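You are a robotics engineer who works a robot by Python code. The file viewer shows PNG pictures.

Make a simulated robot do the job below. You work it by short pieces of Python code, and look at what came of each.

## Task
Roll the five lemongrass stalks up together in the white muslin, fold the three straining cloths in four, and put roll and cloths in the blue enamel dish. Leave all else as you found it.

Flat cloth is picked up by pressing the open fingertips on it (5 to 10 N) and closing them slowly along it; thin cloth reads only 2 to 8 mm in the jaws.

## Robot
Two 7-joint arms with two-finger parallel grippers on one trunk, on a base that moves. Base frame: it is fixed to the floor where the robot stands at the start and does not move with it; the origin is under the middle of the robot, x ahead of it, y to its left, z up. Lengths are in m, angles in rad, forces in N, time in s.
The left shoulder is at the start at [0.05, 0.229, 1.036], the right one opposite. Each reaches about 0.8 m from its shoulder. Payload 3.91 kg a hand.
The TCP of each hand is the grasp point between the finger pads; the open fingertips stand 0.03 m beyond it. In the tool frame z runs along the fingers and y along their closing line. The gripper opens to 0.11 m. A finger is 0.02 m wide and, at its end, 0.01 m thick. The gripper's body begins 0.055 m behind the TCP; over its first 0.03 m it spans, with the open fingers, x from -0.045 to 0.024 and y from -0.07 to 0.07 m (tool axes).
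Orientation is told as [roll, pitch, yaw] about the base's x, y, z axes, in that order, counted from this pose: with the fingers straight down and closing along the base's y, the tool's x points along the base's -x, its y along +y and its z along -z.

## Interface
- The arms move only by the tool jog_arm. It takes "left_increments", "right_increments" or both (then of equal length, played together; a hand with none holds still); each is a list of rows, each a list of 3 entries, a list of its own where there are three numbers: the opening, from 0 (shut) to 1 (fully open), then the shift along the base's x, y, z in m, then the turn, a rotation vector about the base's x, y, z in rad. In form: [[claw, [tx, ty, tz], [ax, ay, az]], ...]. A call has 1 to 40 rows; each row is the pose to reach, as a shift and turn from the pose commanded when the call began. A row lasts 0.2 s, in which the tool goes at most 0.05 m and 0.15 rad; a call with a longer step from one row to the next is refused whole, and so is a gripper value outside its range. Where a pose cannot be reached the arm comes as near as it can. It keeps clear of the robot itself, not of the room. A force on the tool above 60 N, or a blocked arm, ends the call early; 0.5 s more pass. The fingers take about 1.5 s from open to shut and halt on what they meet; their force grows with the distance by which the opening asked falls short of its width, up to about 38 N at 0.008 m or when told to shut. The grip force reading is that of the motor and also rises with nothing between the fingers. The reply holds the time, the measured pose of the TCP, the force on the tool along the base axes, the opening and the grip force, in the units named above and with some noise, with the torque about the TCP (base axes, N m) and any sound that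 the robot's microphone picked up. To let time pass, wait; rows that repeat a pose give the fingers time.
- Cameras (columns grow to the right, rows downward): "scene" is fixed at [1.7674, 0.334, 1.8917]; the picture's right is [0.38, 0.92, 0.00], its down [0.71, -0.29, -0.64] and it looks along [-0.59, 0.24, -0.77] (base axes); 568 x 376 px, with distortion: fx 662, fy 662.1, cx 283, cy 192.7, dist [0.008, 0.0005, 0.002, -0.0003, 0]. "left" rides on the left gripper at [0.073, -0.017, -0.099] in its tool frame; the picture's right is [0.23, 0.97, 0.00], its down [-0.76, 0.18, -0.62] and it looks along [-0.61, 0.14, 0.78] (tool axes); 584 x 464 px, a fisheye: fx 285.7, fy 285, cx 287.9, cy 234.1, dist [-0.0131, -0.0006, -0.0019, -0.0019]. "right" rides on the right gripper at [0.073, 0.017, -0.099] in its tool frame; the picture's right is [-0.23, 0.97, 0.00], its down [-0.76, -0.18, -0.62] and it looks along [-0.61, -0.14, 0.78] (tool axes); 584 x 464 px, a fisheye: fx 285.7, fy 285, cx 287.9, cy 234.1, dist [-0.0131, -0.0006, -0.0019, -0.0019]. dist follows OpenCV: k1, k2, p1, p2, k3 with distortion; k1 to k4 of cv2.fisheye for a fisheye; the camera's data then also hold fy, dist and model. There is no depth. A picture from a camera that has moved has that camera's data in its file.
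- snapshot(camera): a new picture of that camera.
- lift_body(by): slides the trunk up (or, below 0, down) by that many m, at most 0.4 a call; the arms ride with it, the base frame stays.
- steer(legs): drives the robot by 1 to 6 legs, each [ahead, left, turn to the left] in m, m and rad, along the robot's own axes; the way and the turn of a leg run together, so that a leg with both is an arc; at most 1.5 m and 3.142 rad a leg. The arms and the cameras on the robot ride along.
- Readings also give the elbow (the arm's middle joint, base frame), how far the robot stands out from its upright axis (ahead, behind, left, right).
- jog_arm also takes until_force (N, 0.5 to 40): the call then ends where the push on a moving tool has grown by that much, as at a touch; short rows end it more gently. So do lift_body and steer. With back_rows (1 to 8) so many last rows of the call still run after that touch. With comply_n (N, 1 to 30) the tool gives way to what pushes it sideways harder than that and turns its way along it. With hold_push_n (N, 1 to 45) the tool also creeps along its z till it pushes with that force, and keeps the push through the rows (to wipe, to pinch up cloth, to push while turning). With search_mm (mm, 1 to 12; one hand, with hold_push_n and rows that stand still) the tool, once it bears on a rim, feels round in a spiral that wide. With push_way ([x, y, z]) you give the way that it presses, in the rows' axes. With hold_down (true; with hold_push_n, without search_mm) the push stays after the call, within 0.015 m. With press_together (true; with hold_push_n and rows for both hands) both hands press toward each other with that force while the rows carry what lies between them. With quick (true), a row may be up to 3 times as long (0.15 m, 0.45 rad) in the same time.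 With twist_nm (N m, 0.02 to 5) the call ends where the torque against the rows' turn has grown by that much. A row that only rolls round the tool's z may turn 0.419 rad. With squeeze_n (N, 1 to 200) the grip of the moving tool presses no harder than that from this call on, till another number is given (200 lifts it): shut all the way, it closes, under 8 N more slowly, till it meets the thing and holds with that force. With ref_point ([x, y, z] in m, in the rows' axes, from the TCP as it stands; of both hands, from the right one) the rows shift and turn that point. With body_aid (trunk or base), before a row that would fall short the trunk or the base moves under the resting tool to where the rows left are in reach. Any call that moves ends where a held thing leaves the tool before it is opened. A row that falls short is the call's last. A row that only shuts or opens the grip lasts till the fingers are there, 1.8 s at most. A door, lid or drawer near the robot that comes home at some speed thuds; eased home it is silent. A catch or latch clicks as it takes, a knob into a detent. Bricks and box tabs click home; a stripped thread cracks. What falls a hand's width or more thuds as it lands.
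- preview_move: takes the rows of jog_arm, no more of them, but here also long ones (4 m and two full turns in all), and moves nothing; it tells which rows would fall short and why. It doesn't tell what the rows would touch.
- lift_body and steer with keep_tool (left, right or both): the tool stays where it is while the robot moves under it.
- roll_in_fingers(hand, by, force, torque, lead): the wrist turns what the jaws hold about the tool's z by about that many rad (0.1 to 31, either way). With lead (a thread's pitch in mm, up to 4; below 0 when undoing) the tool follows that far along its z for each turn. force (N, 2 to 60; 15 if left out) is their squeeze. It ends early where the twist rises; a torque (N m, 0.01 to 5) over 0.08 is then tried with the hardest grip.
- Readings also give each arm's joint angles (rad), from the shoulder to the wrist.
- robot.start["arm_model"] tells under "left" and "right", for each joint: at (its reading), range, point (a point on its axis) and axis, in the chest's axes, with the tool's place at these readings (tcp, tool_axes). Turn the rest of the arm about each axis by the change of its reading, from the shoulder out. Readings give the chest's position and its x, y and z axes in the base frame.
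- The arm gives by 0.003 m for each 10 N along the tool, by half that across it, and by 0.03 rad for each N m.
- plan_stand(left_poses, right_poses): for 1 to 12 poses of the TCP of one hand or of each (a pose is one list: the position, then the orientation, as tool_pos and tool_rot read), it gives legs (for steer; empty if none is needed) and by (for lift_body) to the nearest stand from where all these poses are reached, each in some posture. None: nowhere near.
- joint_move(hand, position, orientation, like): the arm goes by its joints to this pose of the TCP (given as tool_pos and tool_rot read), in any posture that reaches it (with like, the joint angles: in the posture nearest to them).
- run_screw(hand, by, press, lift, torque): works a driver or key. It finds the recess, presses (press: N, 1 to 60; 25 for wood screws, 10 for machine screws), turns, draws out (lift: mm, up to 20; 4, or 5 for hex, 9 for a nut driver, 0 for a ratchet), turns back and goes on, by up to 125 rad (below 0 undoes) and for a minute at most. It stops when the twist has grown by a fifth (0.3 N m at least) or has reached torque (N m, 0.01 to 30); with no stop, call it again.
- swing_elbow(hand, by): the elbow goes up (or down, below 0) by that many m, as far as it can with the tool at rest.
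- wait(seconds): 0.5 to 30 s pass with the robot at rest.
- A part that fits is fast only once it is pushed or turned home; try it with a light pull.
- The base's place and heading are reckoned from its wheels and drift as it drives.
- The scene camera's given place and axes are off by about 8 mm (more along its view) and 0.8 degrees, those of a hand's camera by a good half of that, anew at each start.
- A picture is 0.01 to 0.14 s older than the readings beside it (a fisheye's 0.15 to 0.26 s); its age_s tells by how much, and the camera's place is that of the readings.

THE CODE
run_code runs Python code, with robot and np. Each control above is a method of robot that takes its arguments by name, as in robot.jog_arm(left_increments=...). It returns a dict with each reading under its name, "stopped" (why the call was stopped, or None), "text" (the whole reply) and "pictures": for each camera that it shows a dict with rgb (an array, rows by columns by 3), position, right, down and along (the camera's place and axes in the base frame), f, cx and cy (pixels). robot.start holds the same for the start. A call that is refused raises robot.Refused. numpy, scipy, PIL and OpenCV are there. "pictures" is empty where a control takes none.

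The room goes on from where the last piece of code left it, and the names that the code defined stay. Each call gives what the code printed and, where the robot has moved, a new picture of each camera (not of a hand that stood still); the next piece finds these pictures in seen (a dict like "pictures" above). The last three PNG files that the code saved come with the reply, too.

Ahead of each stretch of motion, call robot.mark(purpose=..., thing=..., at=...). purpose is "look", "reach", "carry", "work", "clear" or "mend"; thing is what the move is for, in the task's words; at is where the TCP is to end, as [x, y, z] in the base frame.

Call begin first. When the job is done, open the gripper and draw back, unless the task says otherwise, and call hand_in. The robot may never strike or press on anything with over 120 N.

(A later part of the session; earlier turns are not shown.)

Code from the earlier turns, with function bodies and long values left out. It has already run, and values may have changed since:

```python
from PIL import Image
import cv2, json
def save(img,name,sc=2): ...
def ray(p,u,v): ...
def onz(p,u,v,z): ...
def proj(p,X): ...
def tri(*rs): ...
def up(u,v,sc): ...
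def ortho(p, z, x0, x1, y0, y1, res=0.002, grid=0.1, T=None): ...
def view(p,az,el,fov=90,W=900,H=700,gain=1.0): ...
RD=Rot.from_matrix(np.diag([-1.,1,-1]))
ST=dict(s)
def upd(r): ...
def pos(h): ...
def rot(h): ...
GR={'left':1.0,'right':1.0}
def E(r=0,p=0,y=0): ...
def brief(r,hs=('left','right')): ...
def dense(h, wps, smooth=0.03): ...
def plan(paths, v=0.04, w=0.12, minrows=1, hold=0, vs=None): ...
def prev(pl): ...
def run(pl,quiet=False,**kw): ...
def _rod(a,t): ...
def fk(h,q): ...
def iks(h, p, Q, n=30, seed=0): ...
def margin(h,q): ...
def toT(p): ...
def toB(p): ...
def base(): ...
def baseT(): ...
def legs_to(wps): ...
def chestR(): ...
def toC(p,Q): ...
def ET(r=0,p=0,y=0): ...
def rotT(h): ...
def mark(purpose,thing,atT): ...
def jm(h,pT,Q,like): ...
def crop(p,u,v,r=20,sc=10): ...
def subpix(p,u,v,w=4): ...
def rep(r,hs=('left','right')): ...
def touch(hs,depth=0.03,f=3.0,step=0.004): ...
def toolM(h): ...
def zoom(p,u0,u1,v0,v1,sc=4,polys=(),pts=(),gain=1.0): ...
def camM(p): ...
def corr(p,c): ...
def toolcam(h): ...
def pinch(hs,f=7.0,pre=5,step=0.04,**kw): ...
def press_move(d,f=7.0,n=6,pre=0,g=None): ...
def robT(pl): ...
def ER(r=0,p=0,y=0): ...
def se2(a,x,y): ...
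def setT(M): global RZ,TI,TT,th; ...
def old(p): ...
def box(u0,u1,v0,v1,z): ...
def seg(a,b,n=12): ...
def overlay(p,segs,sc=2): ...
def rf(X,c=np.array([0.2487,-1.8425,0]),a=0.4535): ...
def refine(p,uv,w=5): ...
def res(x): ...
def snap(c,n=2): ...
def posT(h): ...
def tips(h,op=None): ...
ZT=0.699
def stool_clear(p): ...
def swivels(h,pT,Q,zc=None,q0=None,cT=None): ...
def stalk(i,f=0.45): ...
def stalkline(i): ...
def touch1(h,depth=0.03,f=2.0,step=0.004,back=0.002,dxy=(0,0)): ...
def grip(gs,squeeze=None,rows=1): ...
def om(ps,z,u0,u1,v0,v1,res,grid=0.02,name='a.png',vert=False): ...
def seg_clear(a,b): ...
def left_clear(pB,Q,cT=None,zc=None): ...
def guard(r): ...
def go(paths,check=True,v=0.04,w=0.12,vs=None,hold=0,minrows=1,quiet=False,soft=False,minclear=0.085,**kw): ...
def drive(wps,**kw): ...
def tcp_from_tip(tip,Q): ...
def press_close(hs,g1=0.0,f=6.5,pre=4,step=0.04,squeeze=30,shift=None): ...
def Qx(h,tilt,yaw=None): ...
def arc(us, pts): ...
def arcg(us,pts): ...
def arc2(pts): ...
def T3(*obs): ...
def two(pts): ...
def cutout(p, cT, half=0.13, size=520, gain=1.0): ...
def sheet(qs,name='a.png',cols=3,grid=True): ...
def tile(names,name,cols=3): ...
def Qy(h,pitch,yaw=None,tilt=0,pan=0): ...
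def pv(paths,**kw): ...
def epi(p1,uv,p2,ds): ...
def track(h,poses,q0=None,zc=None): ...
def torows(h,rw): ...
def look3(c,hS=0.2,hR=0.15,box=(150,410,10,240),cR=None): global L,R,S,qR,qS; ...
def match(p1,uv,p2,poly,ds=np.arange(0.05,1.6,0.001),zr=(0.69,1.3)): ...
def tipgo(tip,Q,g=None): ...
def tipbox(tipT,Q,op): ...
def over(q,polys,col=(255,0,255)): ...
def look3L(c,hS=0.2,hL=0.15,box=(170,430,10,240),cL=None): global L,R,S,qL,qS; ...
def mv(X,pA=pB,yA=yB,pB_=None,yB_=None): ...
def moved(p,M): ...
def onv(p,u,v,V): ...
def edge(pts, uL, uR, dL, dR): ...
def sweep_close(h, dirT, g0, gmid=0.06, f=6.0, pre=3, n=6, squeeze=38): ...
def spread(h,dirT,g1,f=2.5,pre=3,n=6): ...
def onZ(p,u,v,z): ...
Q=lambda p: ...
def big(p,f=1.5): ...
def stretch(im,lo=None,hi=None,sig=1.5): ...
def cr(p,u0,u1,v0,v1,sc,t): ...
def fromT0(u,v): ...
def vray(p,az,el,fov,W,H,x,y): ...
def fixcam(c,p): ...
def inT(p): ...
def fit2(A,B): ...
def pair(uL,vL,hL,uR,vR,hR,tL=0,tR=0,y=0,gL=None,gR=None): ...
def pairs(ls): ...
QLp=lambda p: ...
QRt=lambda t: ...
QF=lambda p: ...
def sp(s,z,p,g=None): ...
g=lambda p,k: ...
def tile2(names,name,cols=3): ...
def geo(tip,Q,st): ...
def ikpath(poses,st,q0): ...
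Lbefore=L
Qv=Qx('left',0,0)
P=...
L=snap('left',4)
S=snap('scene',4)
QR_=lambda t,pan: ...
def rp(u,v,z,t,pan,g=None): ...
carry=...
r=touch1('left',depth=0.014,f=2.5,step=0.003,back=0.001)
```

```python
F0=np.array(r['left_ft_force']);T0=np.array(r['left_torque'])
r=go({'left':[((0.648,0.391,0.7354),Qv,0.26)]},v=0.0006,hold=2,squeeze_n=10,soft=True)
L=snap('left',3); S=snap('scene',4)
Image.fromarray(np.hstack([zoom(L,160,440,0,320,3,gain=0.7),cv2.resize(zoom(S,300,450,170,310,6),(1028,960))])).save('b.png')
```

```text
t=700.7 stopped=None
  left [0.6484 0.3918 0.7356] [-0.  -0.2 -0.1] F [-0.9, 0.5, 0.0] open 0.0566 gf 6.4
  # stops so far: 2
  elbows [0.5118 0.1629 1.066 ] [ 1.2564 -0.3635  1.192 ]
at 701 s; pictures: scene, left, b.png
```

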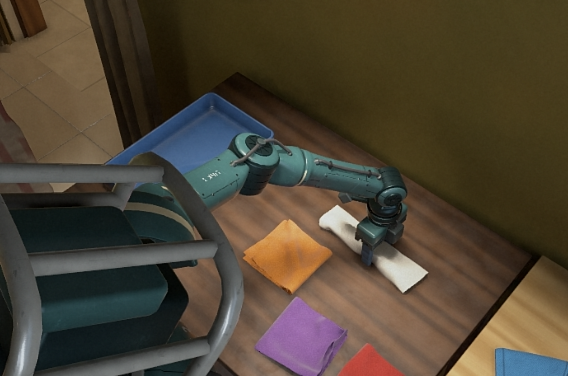

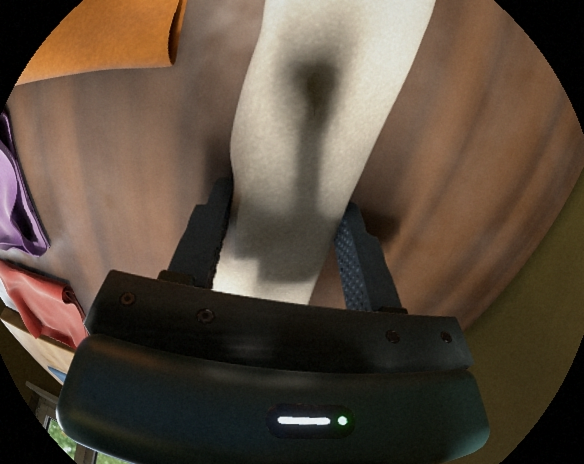

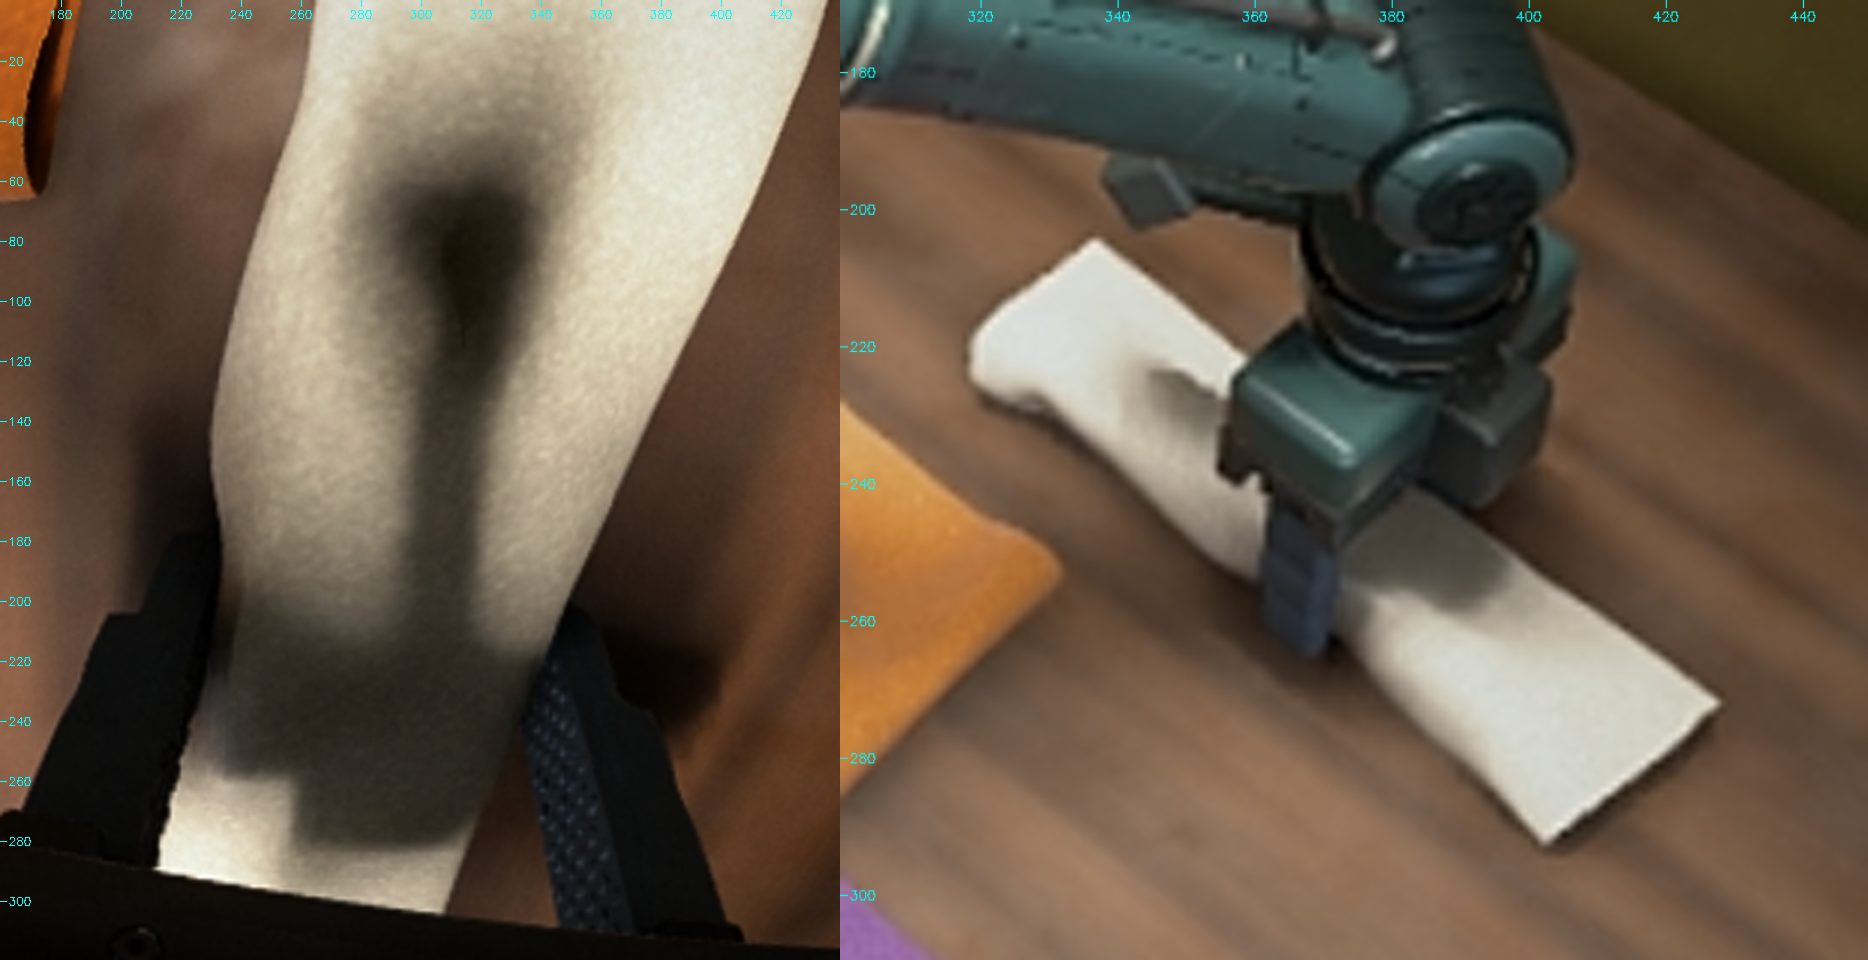

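```python
mark('work','the muslin roll: gather it into a bundle',(0.648,0.388,0.736))
z0=0.7354-0.03-ZT
r=go({'left':[rp(0.648,0.391,z0+0.0045,7,0,0.26)]},v=0.002,w=0.04,hold=3,squeeze_n=12,soft=True)
L=snap('left',3); S=snap('scene',4)
Image.fromarray(np.hstack([zoom(L,160,440,0,320,3,gain=0.7),cv2.resize(zoom(S,300,450,170,310,6),(1028,960))])).save('b.png')
```

```text
t=702.5 stopped=None
  left [0.6478 0.3866 0.7403] [7.1 0.  0.3] F [-0.7, 0.1, -0.8] open 0.04 gf 9.4
  # stops so far: 2
  elbows [0.483  0.1594 1.0761] [ 1.2564 -0.3635  1.192 ]
at 703 s; pictures: scene, left, b.png
```

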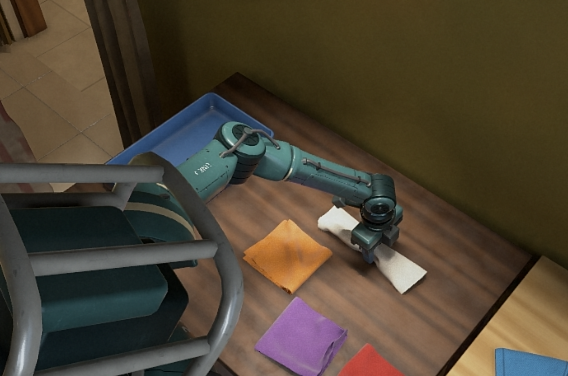

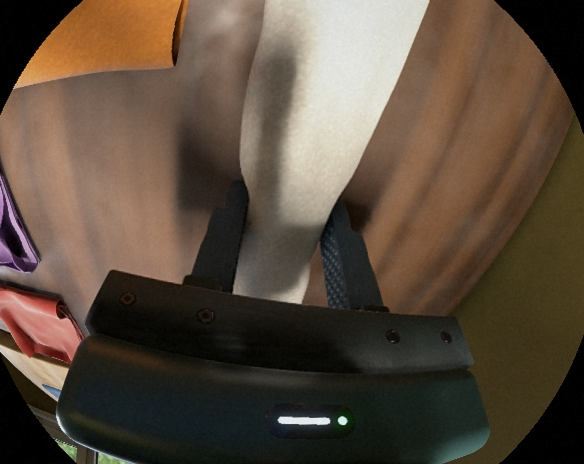

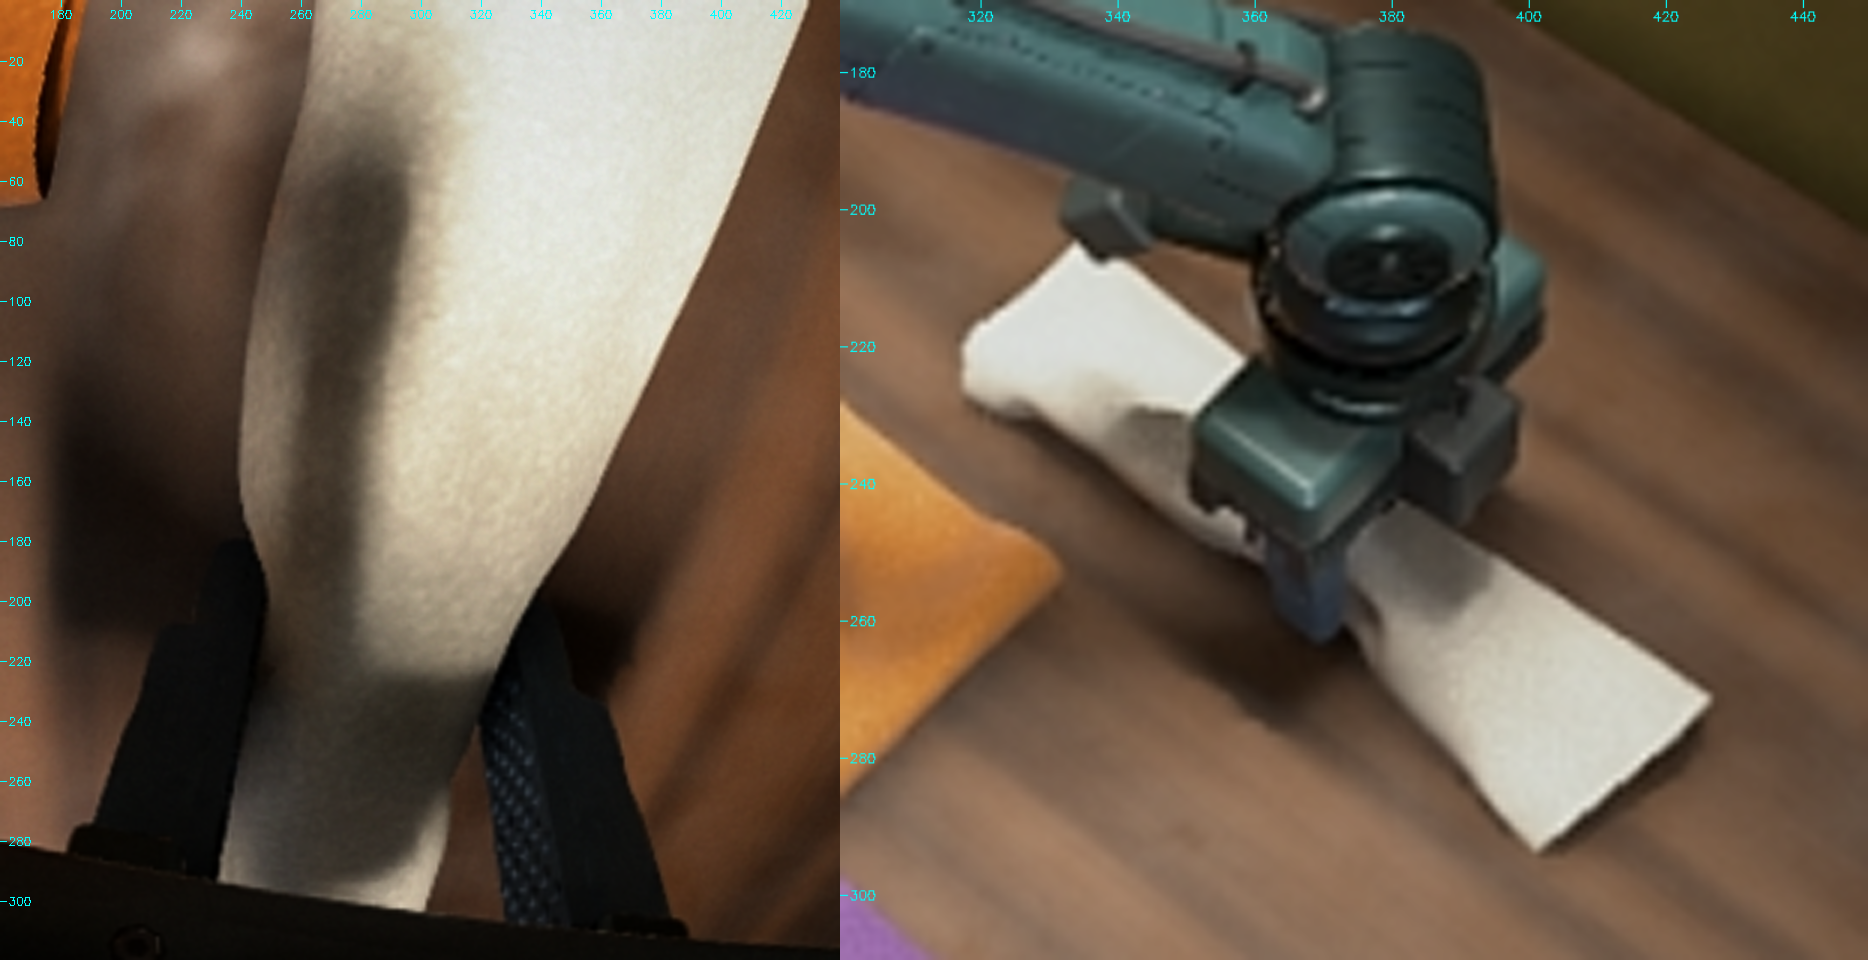

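```python
r=go({'left':[rp(0.648,0.389,z0+0.0003,-1,0,0.24)]},v=0.002,w=0.045,hold=4,soft=True)
L=snap('left',3); S=snap('scene',4)
Image.fromarray(np.hstack([zoom(L,160,440,0,320,3,gain=0.7),cv2.resize(zoom(S,300,450,170,310,6),(1028,960))])).save('b.png')
```

```text
t=704.6 stopped=None
  left [0.6487 0.3909 0.7389] [-0.7 -0.1  0.1] F [-1.1, 0.9, 5.8] open 0.0403 gf 11.5
  # stops so far: 2
  elbows [0.5124 0.1639 1.067 ] [ 1.2564 -0.3635  1.192 ]
at 705 s; pictures: scene, left, b.png
```

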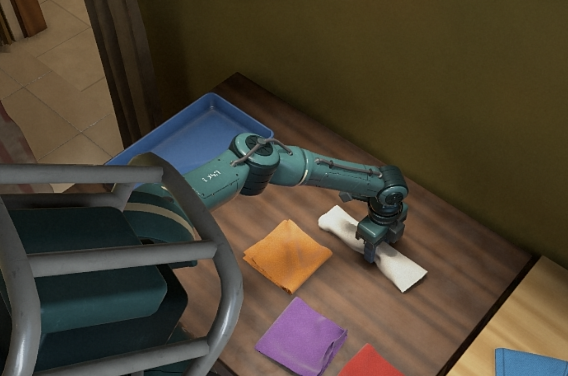

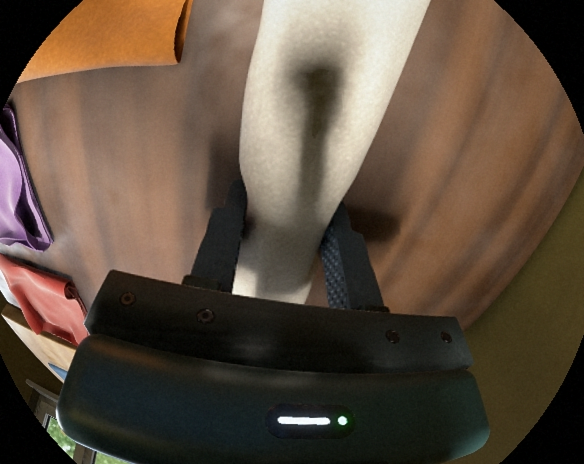

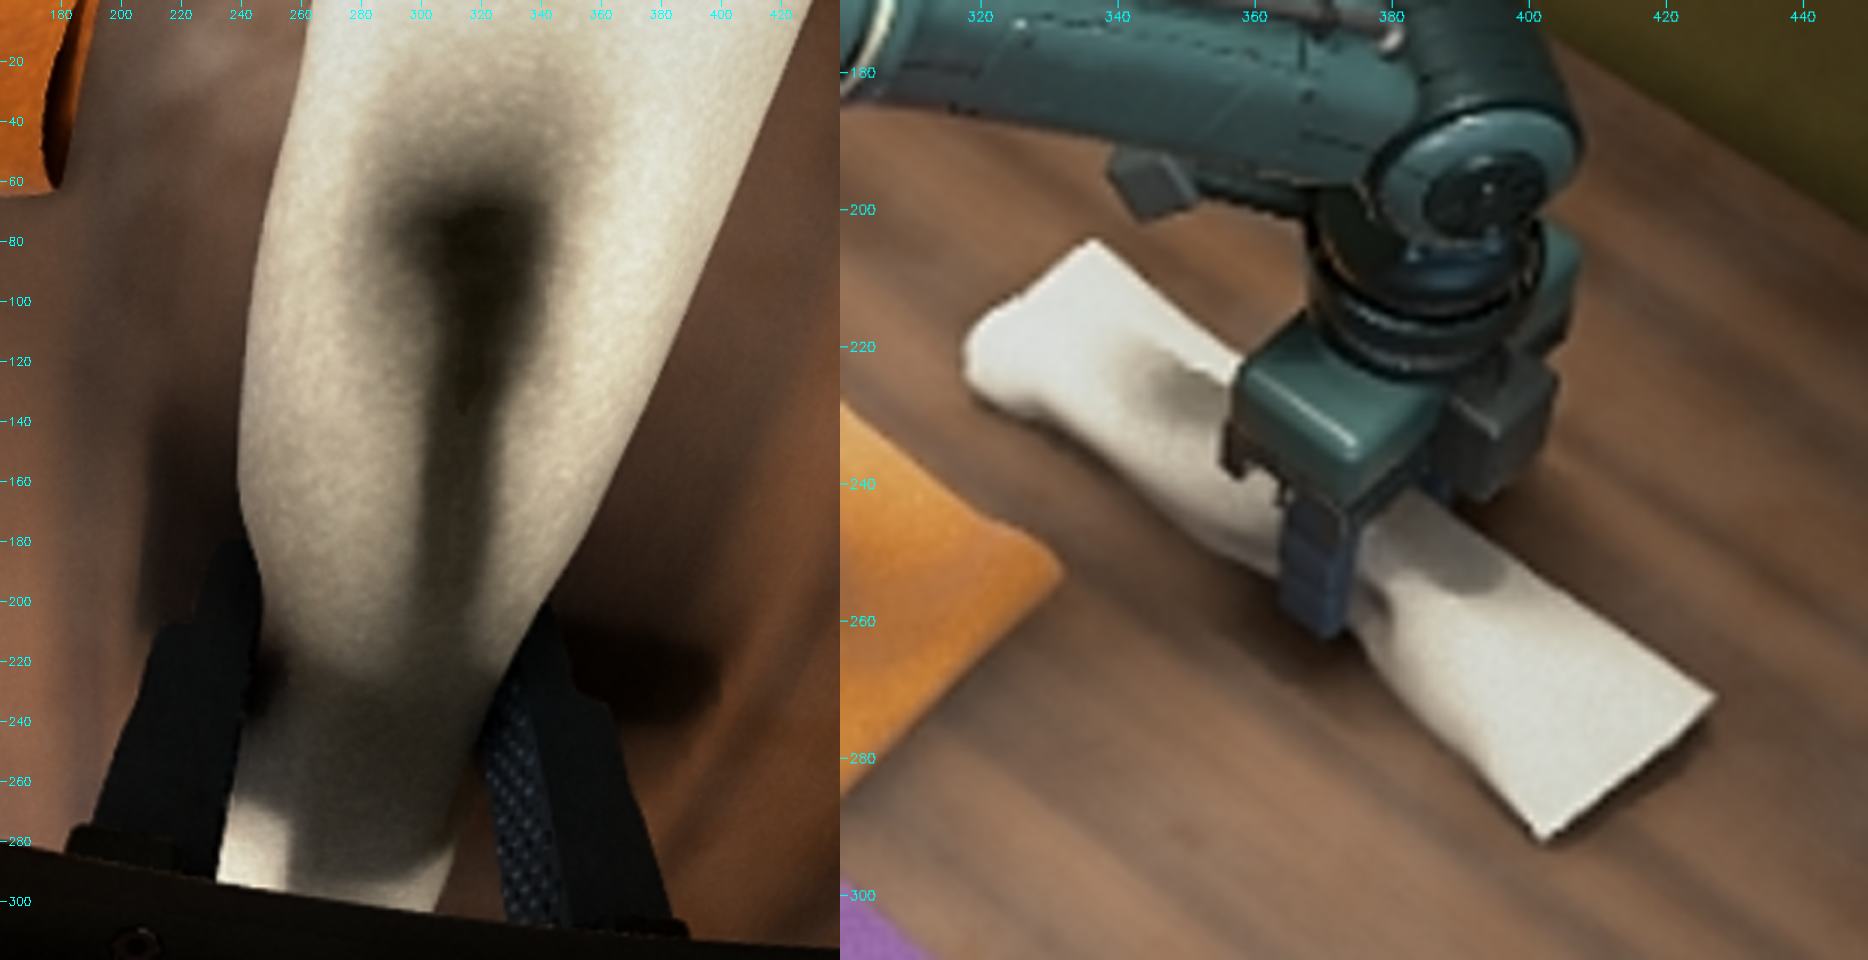

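```python
GR['left']=0.366
r=go({'left':[rp(0.648,0.390,z0+0.002,0,0,0.42),rp(0.648,0.390,z0-0.0003,0,0,0.42)]},v=0.0015,w=0.045,hold=1,soft=True)
r=go({'left':[rp(0.648,0.390,z0-0.0003,0,0,0.24),rp(0.648,0.390,z0+0.003,-7,0,0.24)]},vs=[0.001,0.002],w=0.04,hold=6,soft=True)
L=snap('left',3); S=snap('scene',4)
Image.fromarray(np.hstack([zoom(L,160,440,0,320,3,gain=0.7),cv2.resize(zoom(S,300,450,170,310,6),(1028,960))])).save('b.png')
```

```text
t=706.5 stopped=None
  left [0.6477 0.3893 0.7348] [-0.3  0.2  0.1] F [0.4, -1.1, 7.2] open 0.0456 gf 0.0
  # stops so far: 2
  elbows [0.5125 0.1625 1.0651] [ 1.2564 -0.3635  1.192 ]
t=708.8 stopped=None
  left [0.6474 0.3948 0.7374] [-6.4  0.1  0.1] F [-3.1, 2.4, 4.3] open 0.0386 gf 9.7
  # stops so far: 2
  elbows [0.5472 0.166  1.0589] [ 1.2564 -0.3635  1.192 ]
at 710 s; pictures: scene, left, b.png
```

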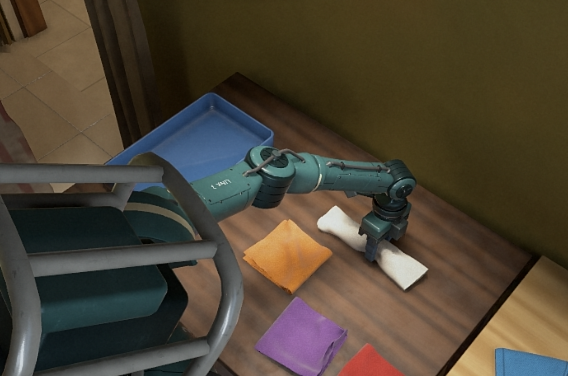

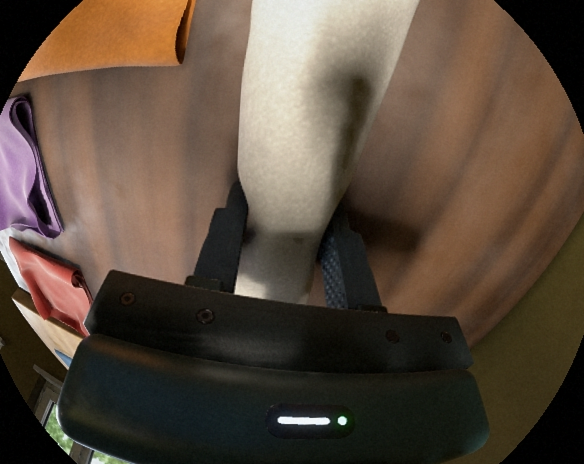

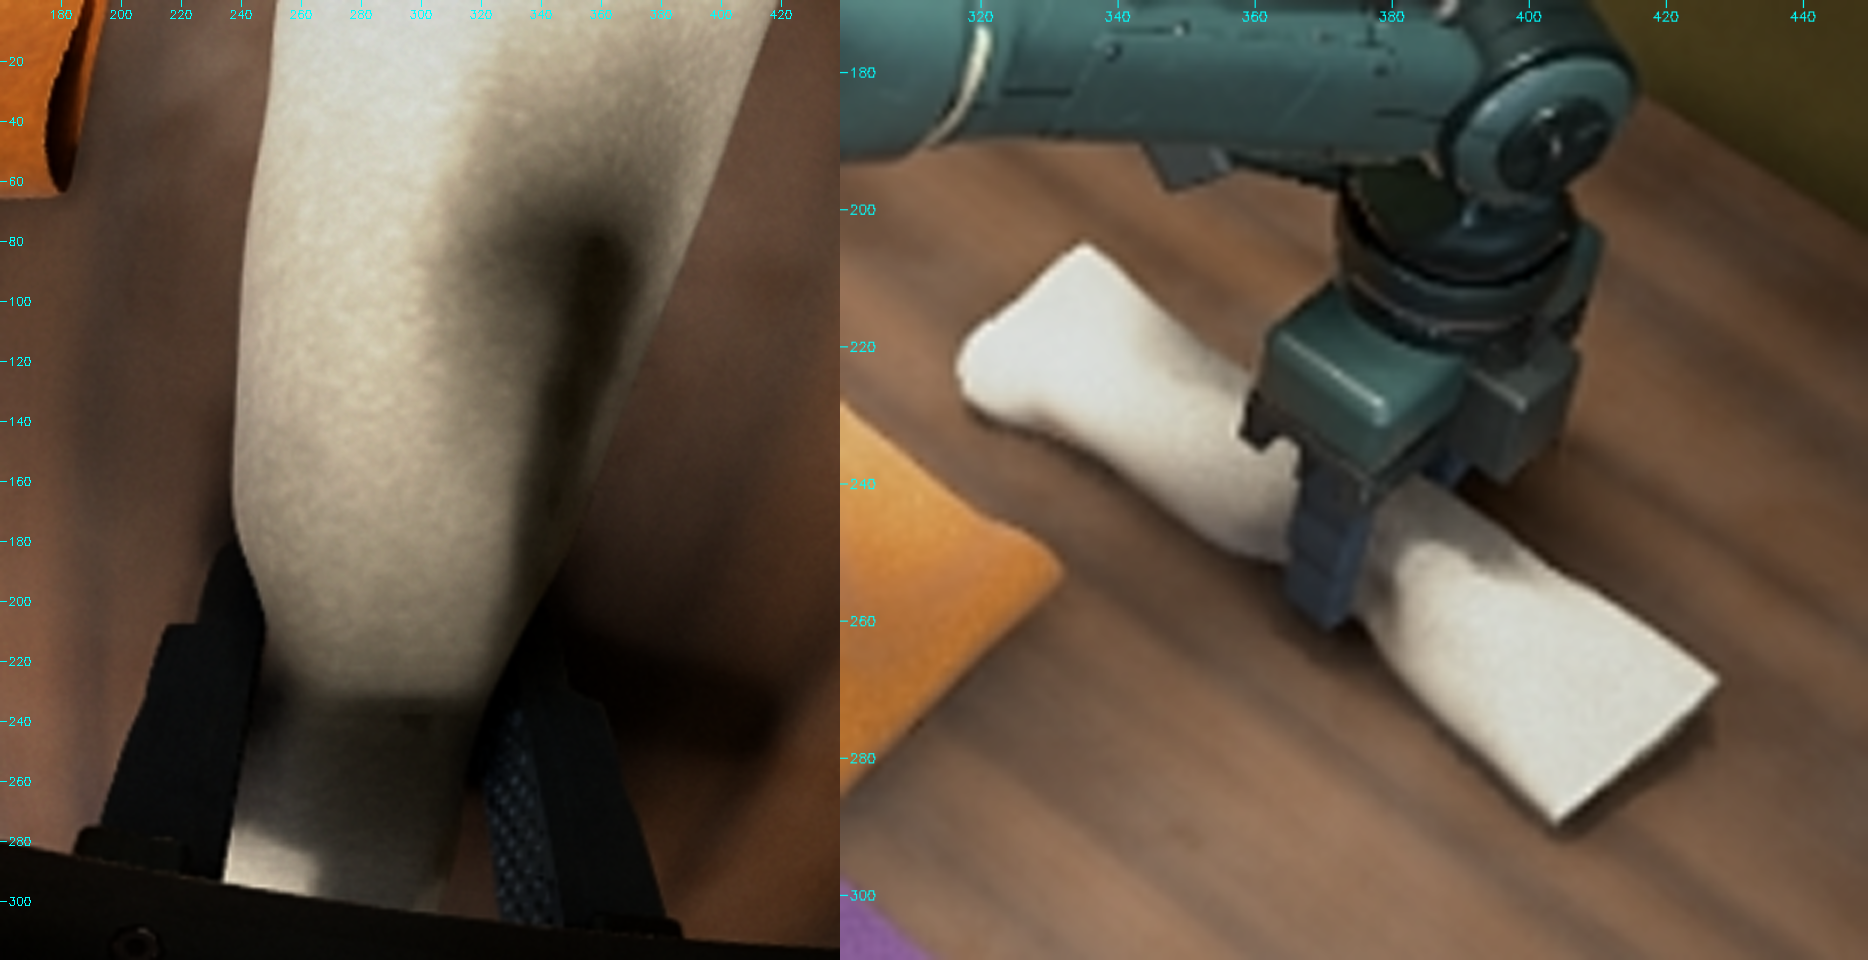

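```python
mark('carry','the muslin roll',(0.15,0.302,0.747))
P={'left':[rp(0.648,0.390,z0+0.003,2,0,0.1),rp(0.648,0.392,z0+0.015,25,0,0.1),rp(0.646,0.394,z0+0.030,45,0,0.1),rp(0.640,0.395,z0+0.042,55,2,0.1)]}
GR['left']=0.1
r=go(P,v=0.012,w=0.1,hold=1,soft=True)
print(r['left_torque'],T0,F0)
L=snap('left',1); S=snap('scene',1)
Image.fromarray(np.hstack([zoom(L,160,440,0,320,3,gain=0.7),cv2.resize(zoom(S,300,450,170,310,6),(1028,960))])).save('b.png')
```

```text
t=712.7 stopped=stopped in row 11 (left hand): the held thing left the tool; the commanded pose is now the measured one
  left [0.6438 0.3701 0.7576] [48.3  0.3  0.8] F [-0.5, 0.2, -2.3] open 0.0165 gf 0.0
  # stops so far: 2
  # stopped in row 11 (left hand): the held thing left the tool; the commanded pose is now the measured one
  elbows [0.4302 0.1319 1.07  ] [ 1.2564 -0.3636  1.1909]
[0.14, 0.06, -0.03] [ 0.04 -0.08  0.02] [-0.6 -0.4 -1.5]
at 713 s; pictures: scene, left, b.png
```

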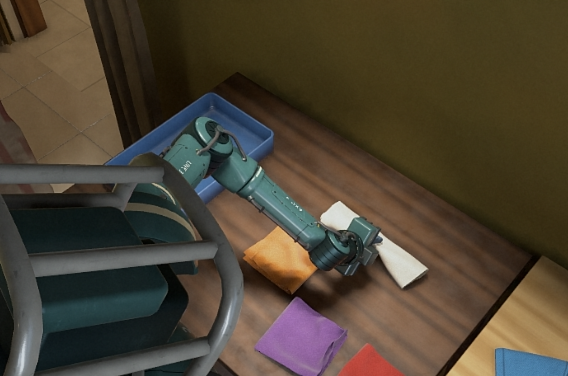

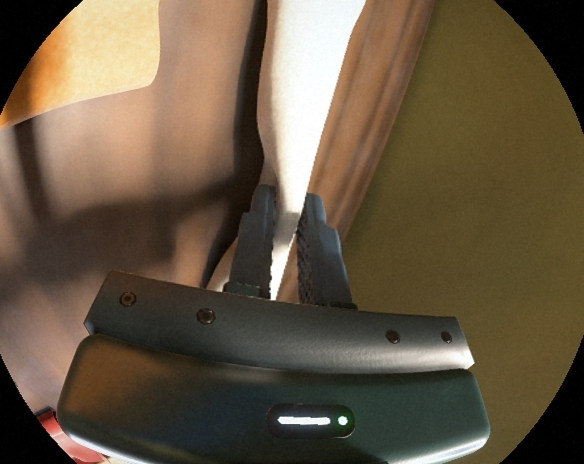

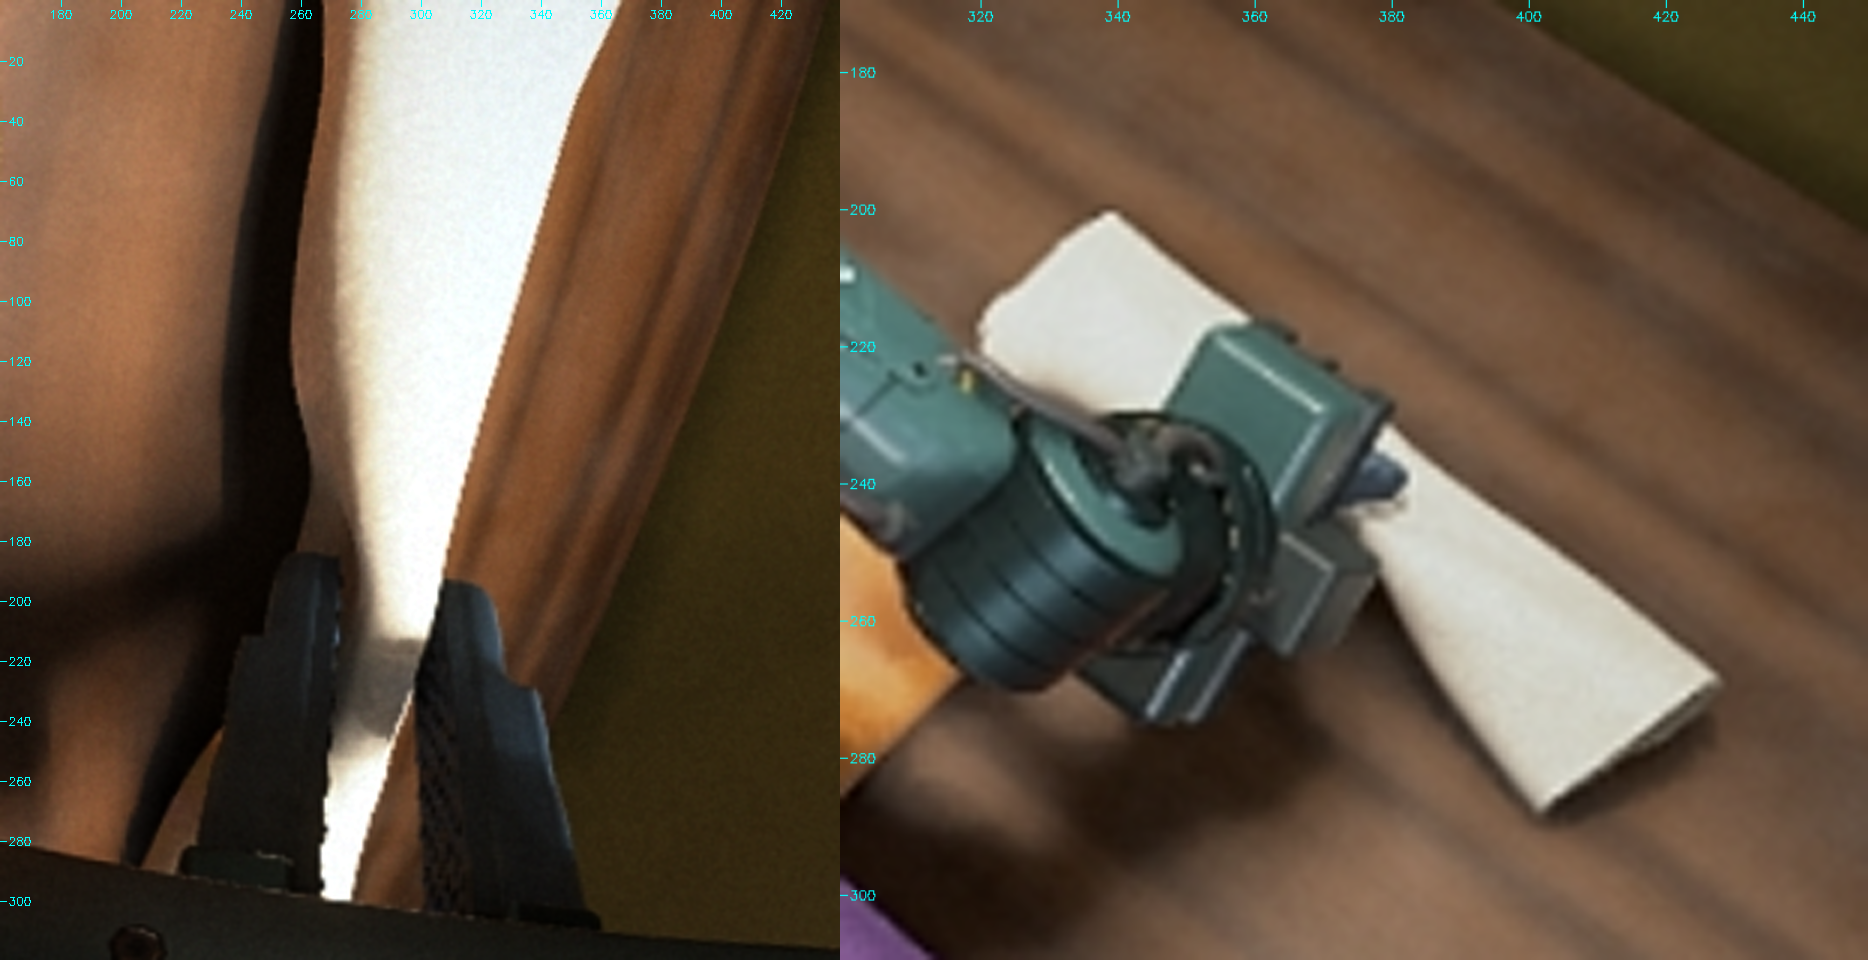

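```python
GR['left']=0.15
r=grip({'left':0.0},squeeze=12)
if r['left_opening']<0.0085: r=grip({'left':0.0},squeeze=38)
print(r['left_torque'])
L=snap('left',3); S=snap('scene',4)
Image.fromarray(np.hstack([zoom(L,160,440,0,320,3,gain=0.8),cv2.resize(zoom(S,300,450,170,310,6),(1028,960))])).save('b.png')
```

```text
t=713.7 stopped=None
  left [0.6439 0.3699 0.7581] [48.3  0.2  0.7] F [-0.4, 0.0, -1.7] open 0.014 gf 9.9
  # stops so far: 2
[0.13, 0.04, -0.03]
at 714 s; pictures: scene, b.png
```

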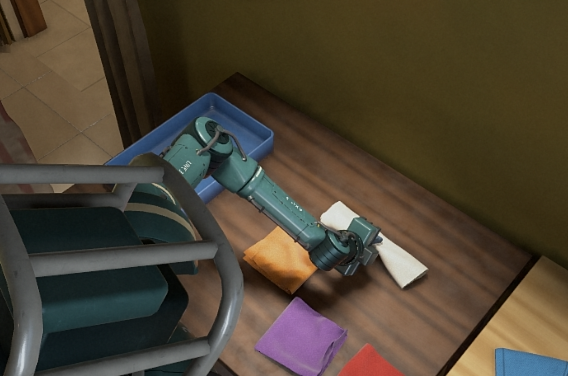

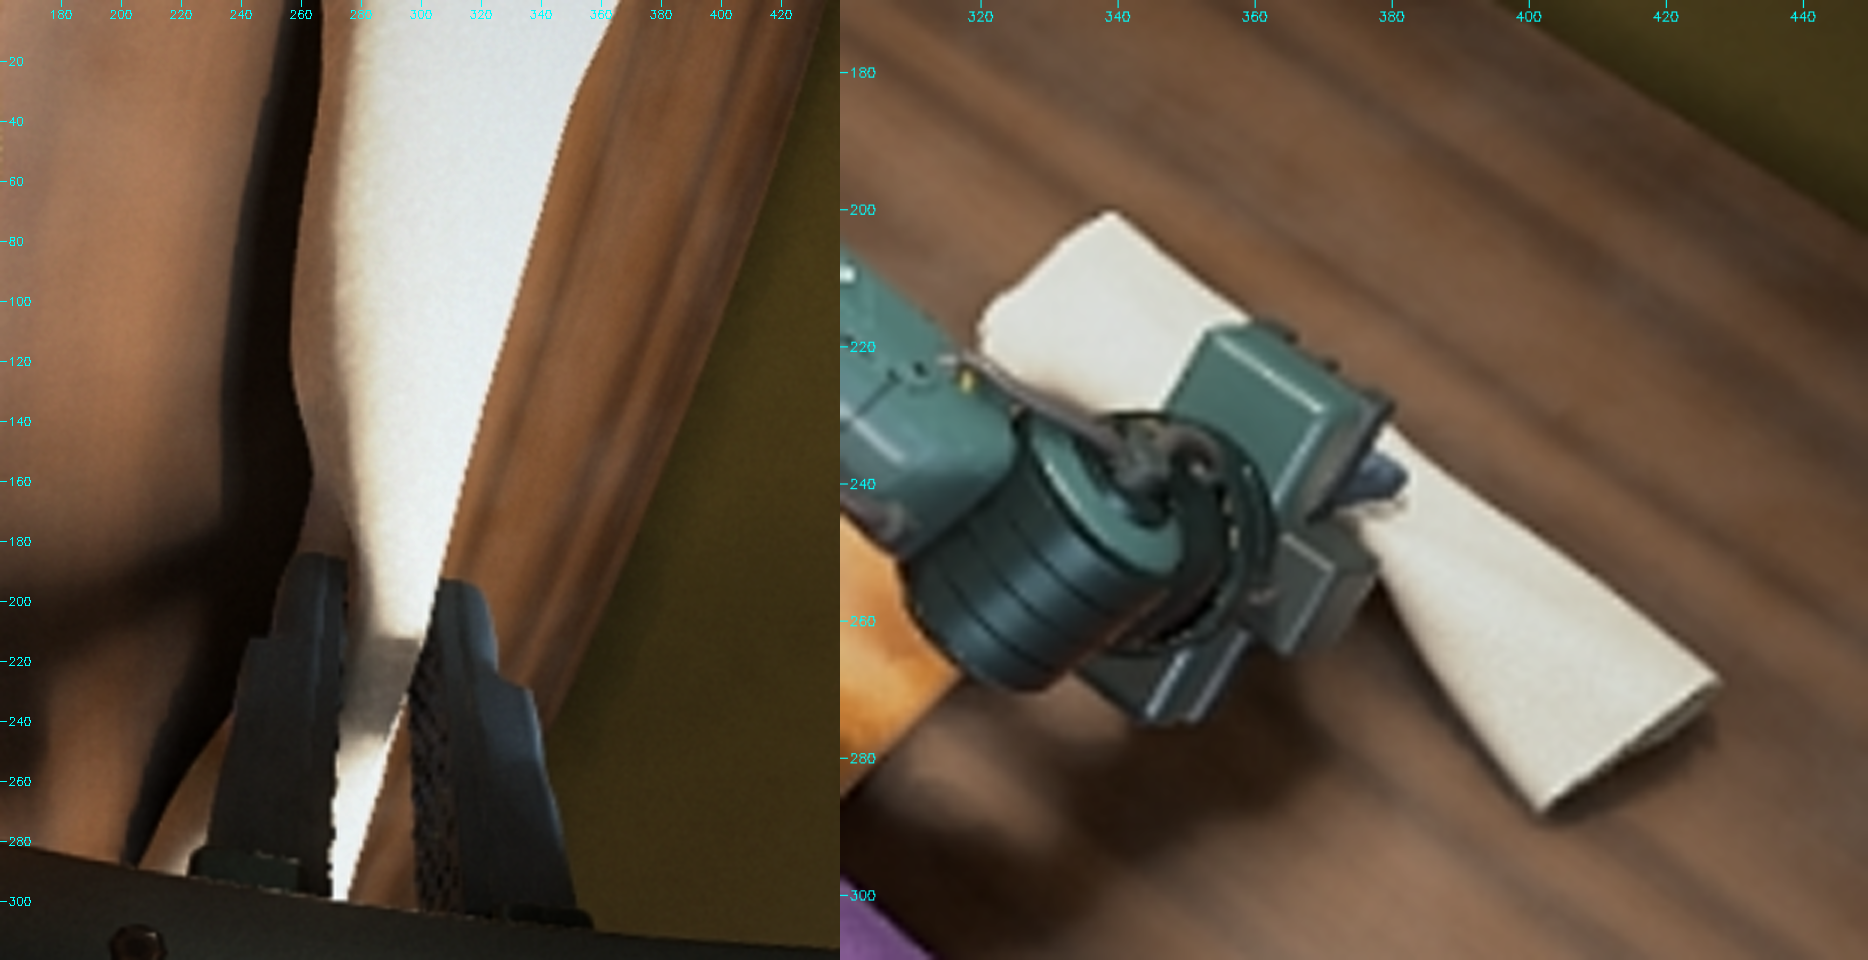

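```python
print(toT(toB(posT('left'))+(Qy('left',0,0,tilt=48)*RD).as_matrix()[:,2]*0.03)-[0,0,ZT])
r=go({'left':[rp(0.641,0.393,0.050,52,1,0.0),rp(0.634,0.393,0.064,55,3,0.0)]},v=0.009,w=0.08,hold=2,soft=True)
print(r['left_torque'])
L=snap('left',1); S=snap('scene',2)
Image.fromarray(np.hstack([zoom(L,160,440,0,320,3,gain=0.8),cv2.resize(zoom(S,300,450,170,310,6),(1028,960))])).save('b.png')
```

```text
[0.6439 0.3922 0.039 ]
t=715.2 stopped=None
  left [0.635  0.3685 0.7793] [55.1 -0.1  2.7] F [-0.3, 0.3, -3.3] open 0.0137 gf 10.3
  # stops so far: 2
  elbows [0.4207 0.1278 1.072 ] [ 1.2564 -0.3636  1.1909]
[0.13, 0.1, -0.01]
at 715 s; pictures: scene, left, b.png
```

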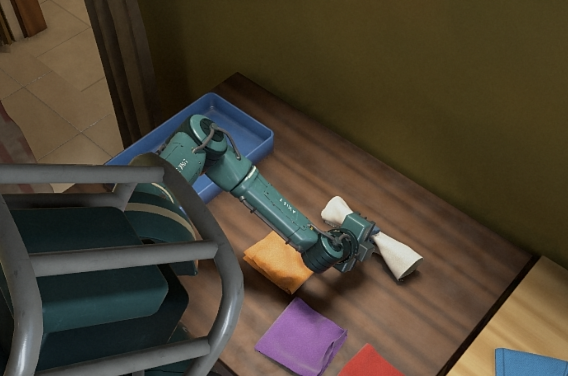

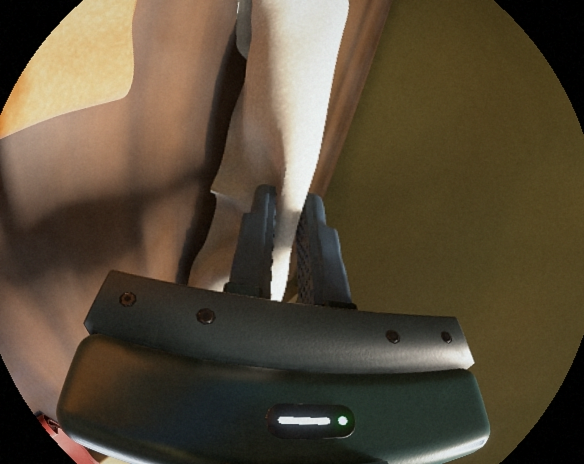

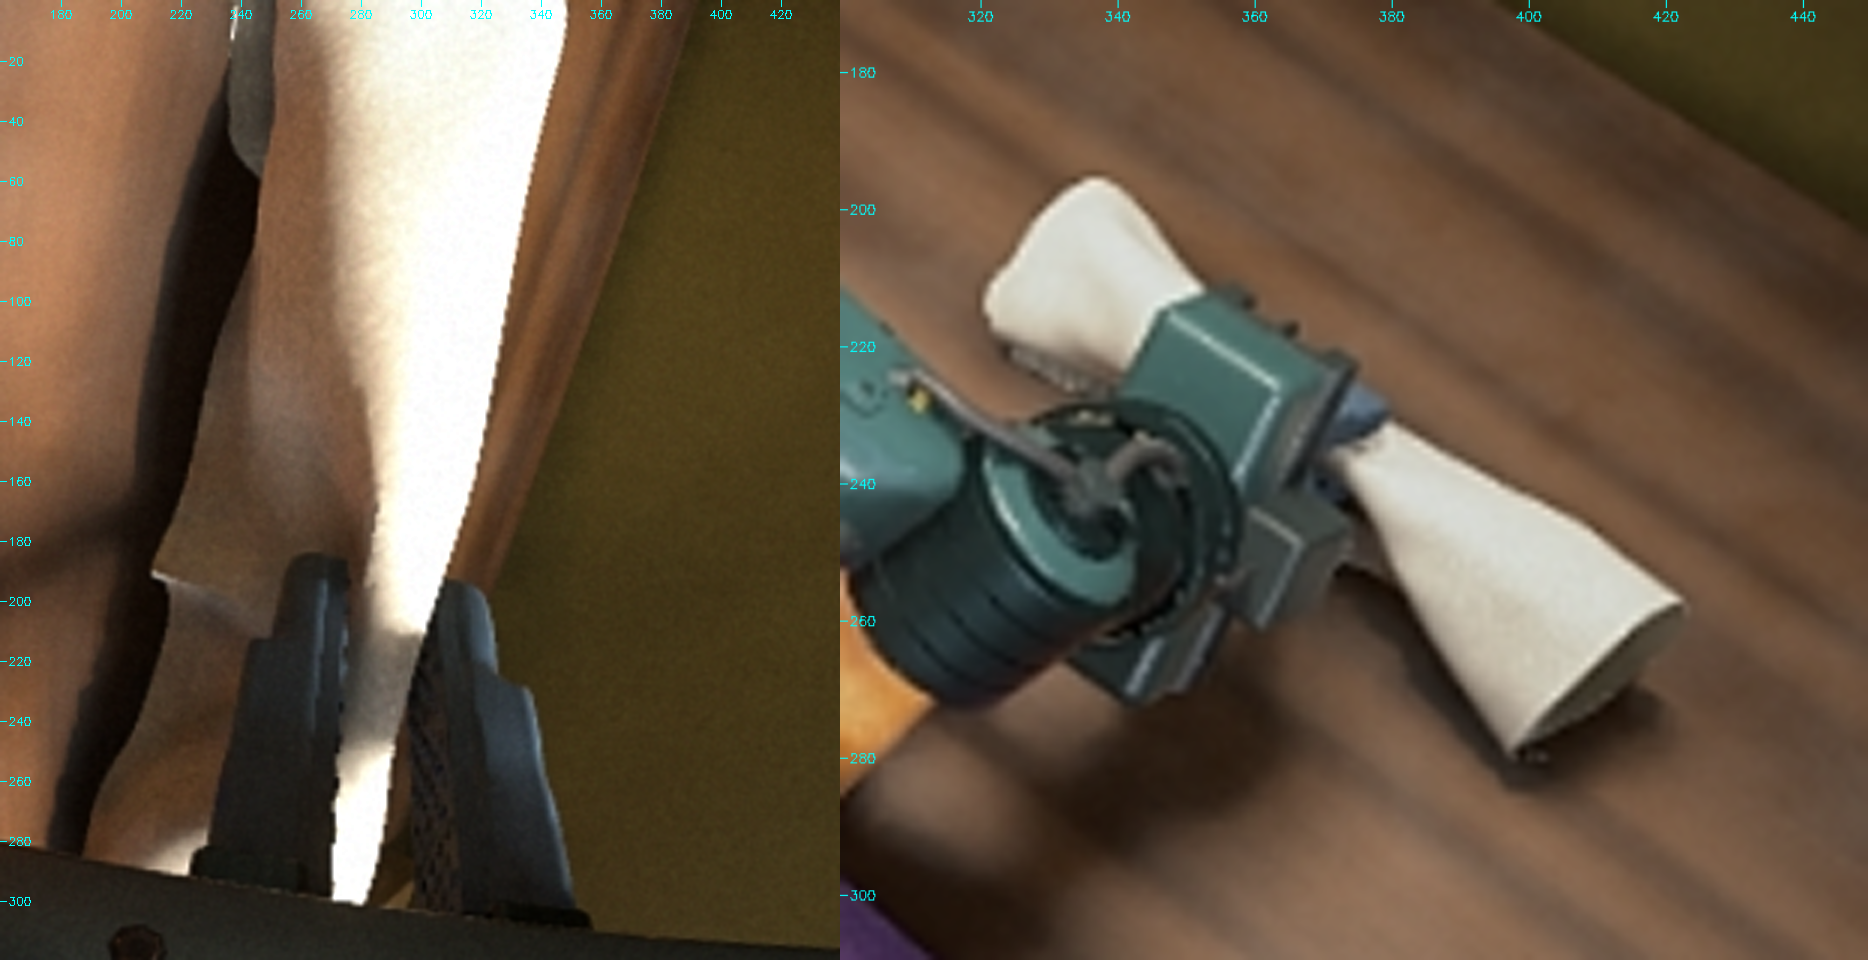

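```python
P={'left':[rp(0.58,0.39,0.092,55,18,0.0),rp(0.43,0.365,0.13,55,60,0.0),rp(0.28,0.325,0.14,53,86,0.0),rp(0.14,0.303,0.132,50,90,0.0)]}
r=go(P,vs=[0.02,0.032,0.035,0.028],w=0.12,hold=1,soft=True)
print(r['left_torque'])
L=snap('left',1); S=snap('scene',2)
Image.fromarray(np.hstack([zoom(L,60,560,0,320,2,gain=0.9),cv2.resize(zoom(S,90,300,60,220,4),(840,640))])).save('b.png')
om([L,S],ZT+0.057,0.0,0.34,0.06,0.52,0.0007,0.02,'a.png')
```

```text
t=719.6 stopped=None
  left [0.1628 0.303  0.8513] [50.2  0.3 90.1] F [-0.3, 0.0, -1.9] open 0.0022 gf 21.5
  # stops so far: 2
  elbows [0.3343 0.078  1.1699] [ 1.2564 -0.3636  1.1909]
[-0.12, 0.13, 0.01]
at 720 s; pictures: scene, left, b.png, a.png
```

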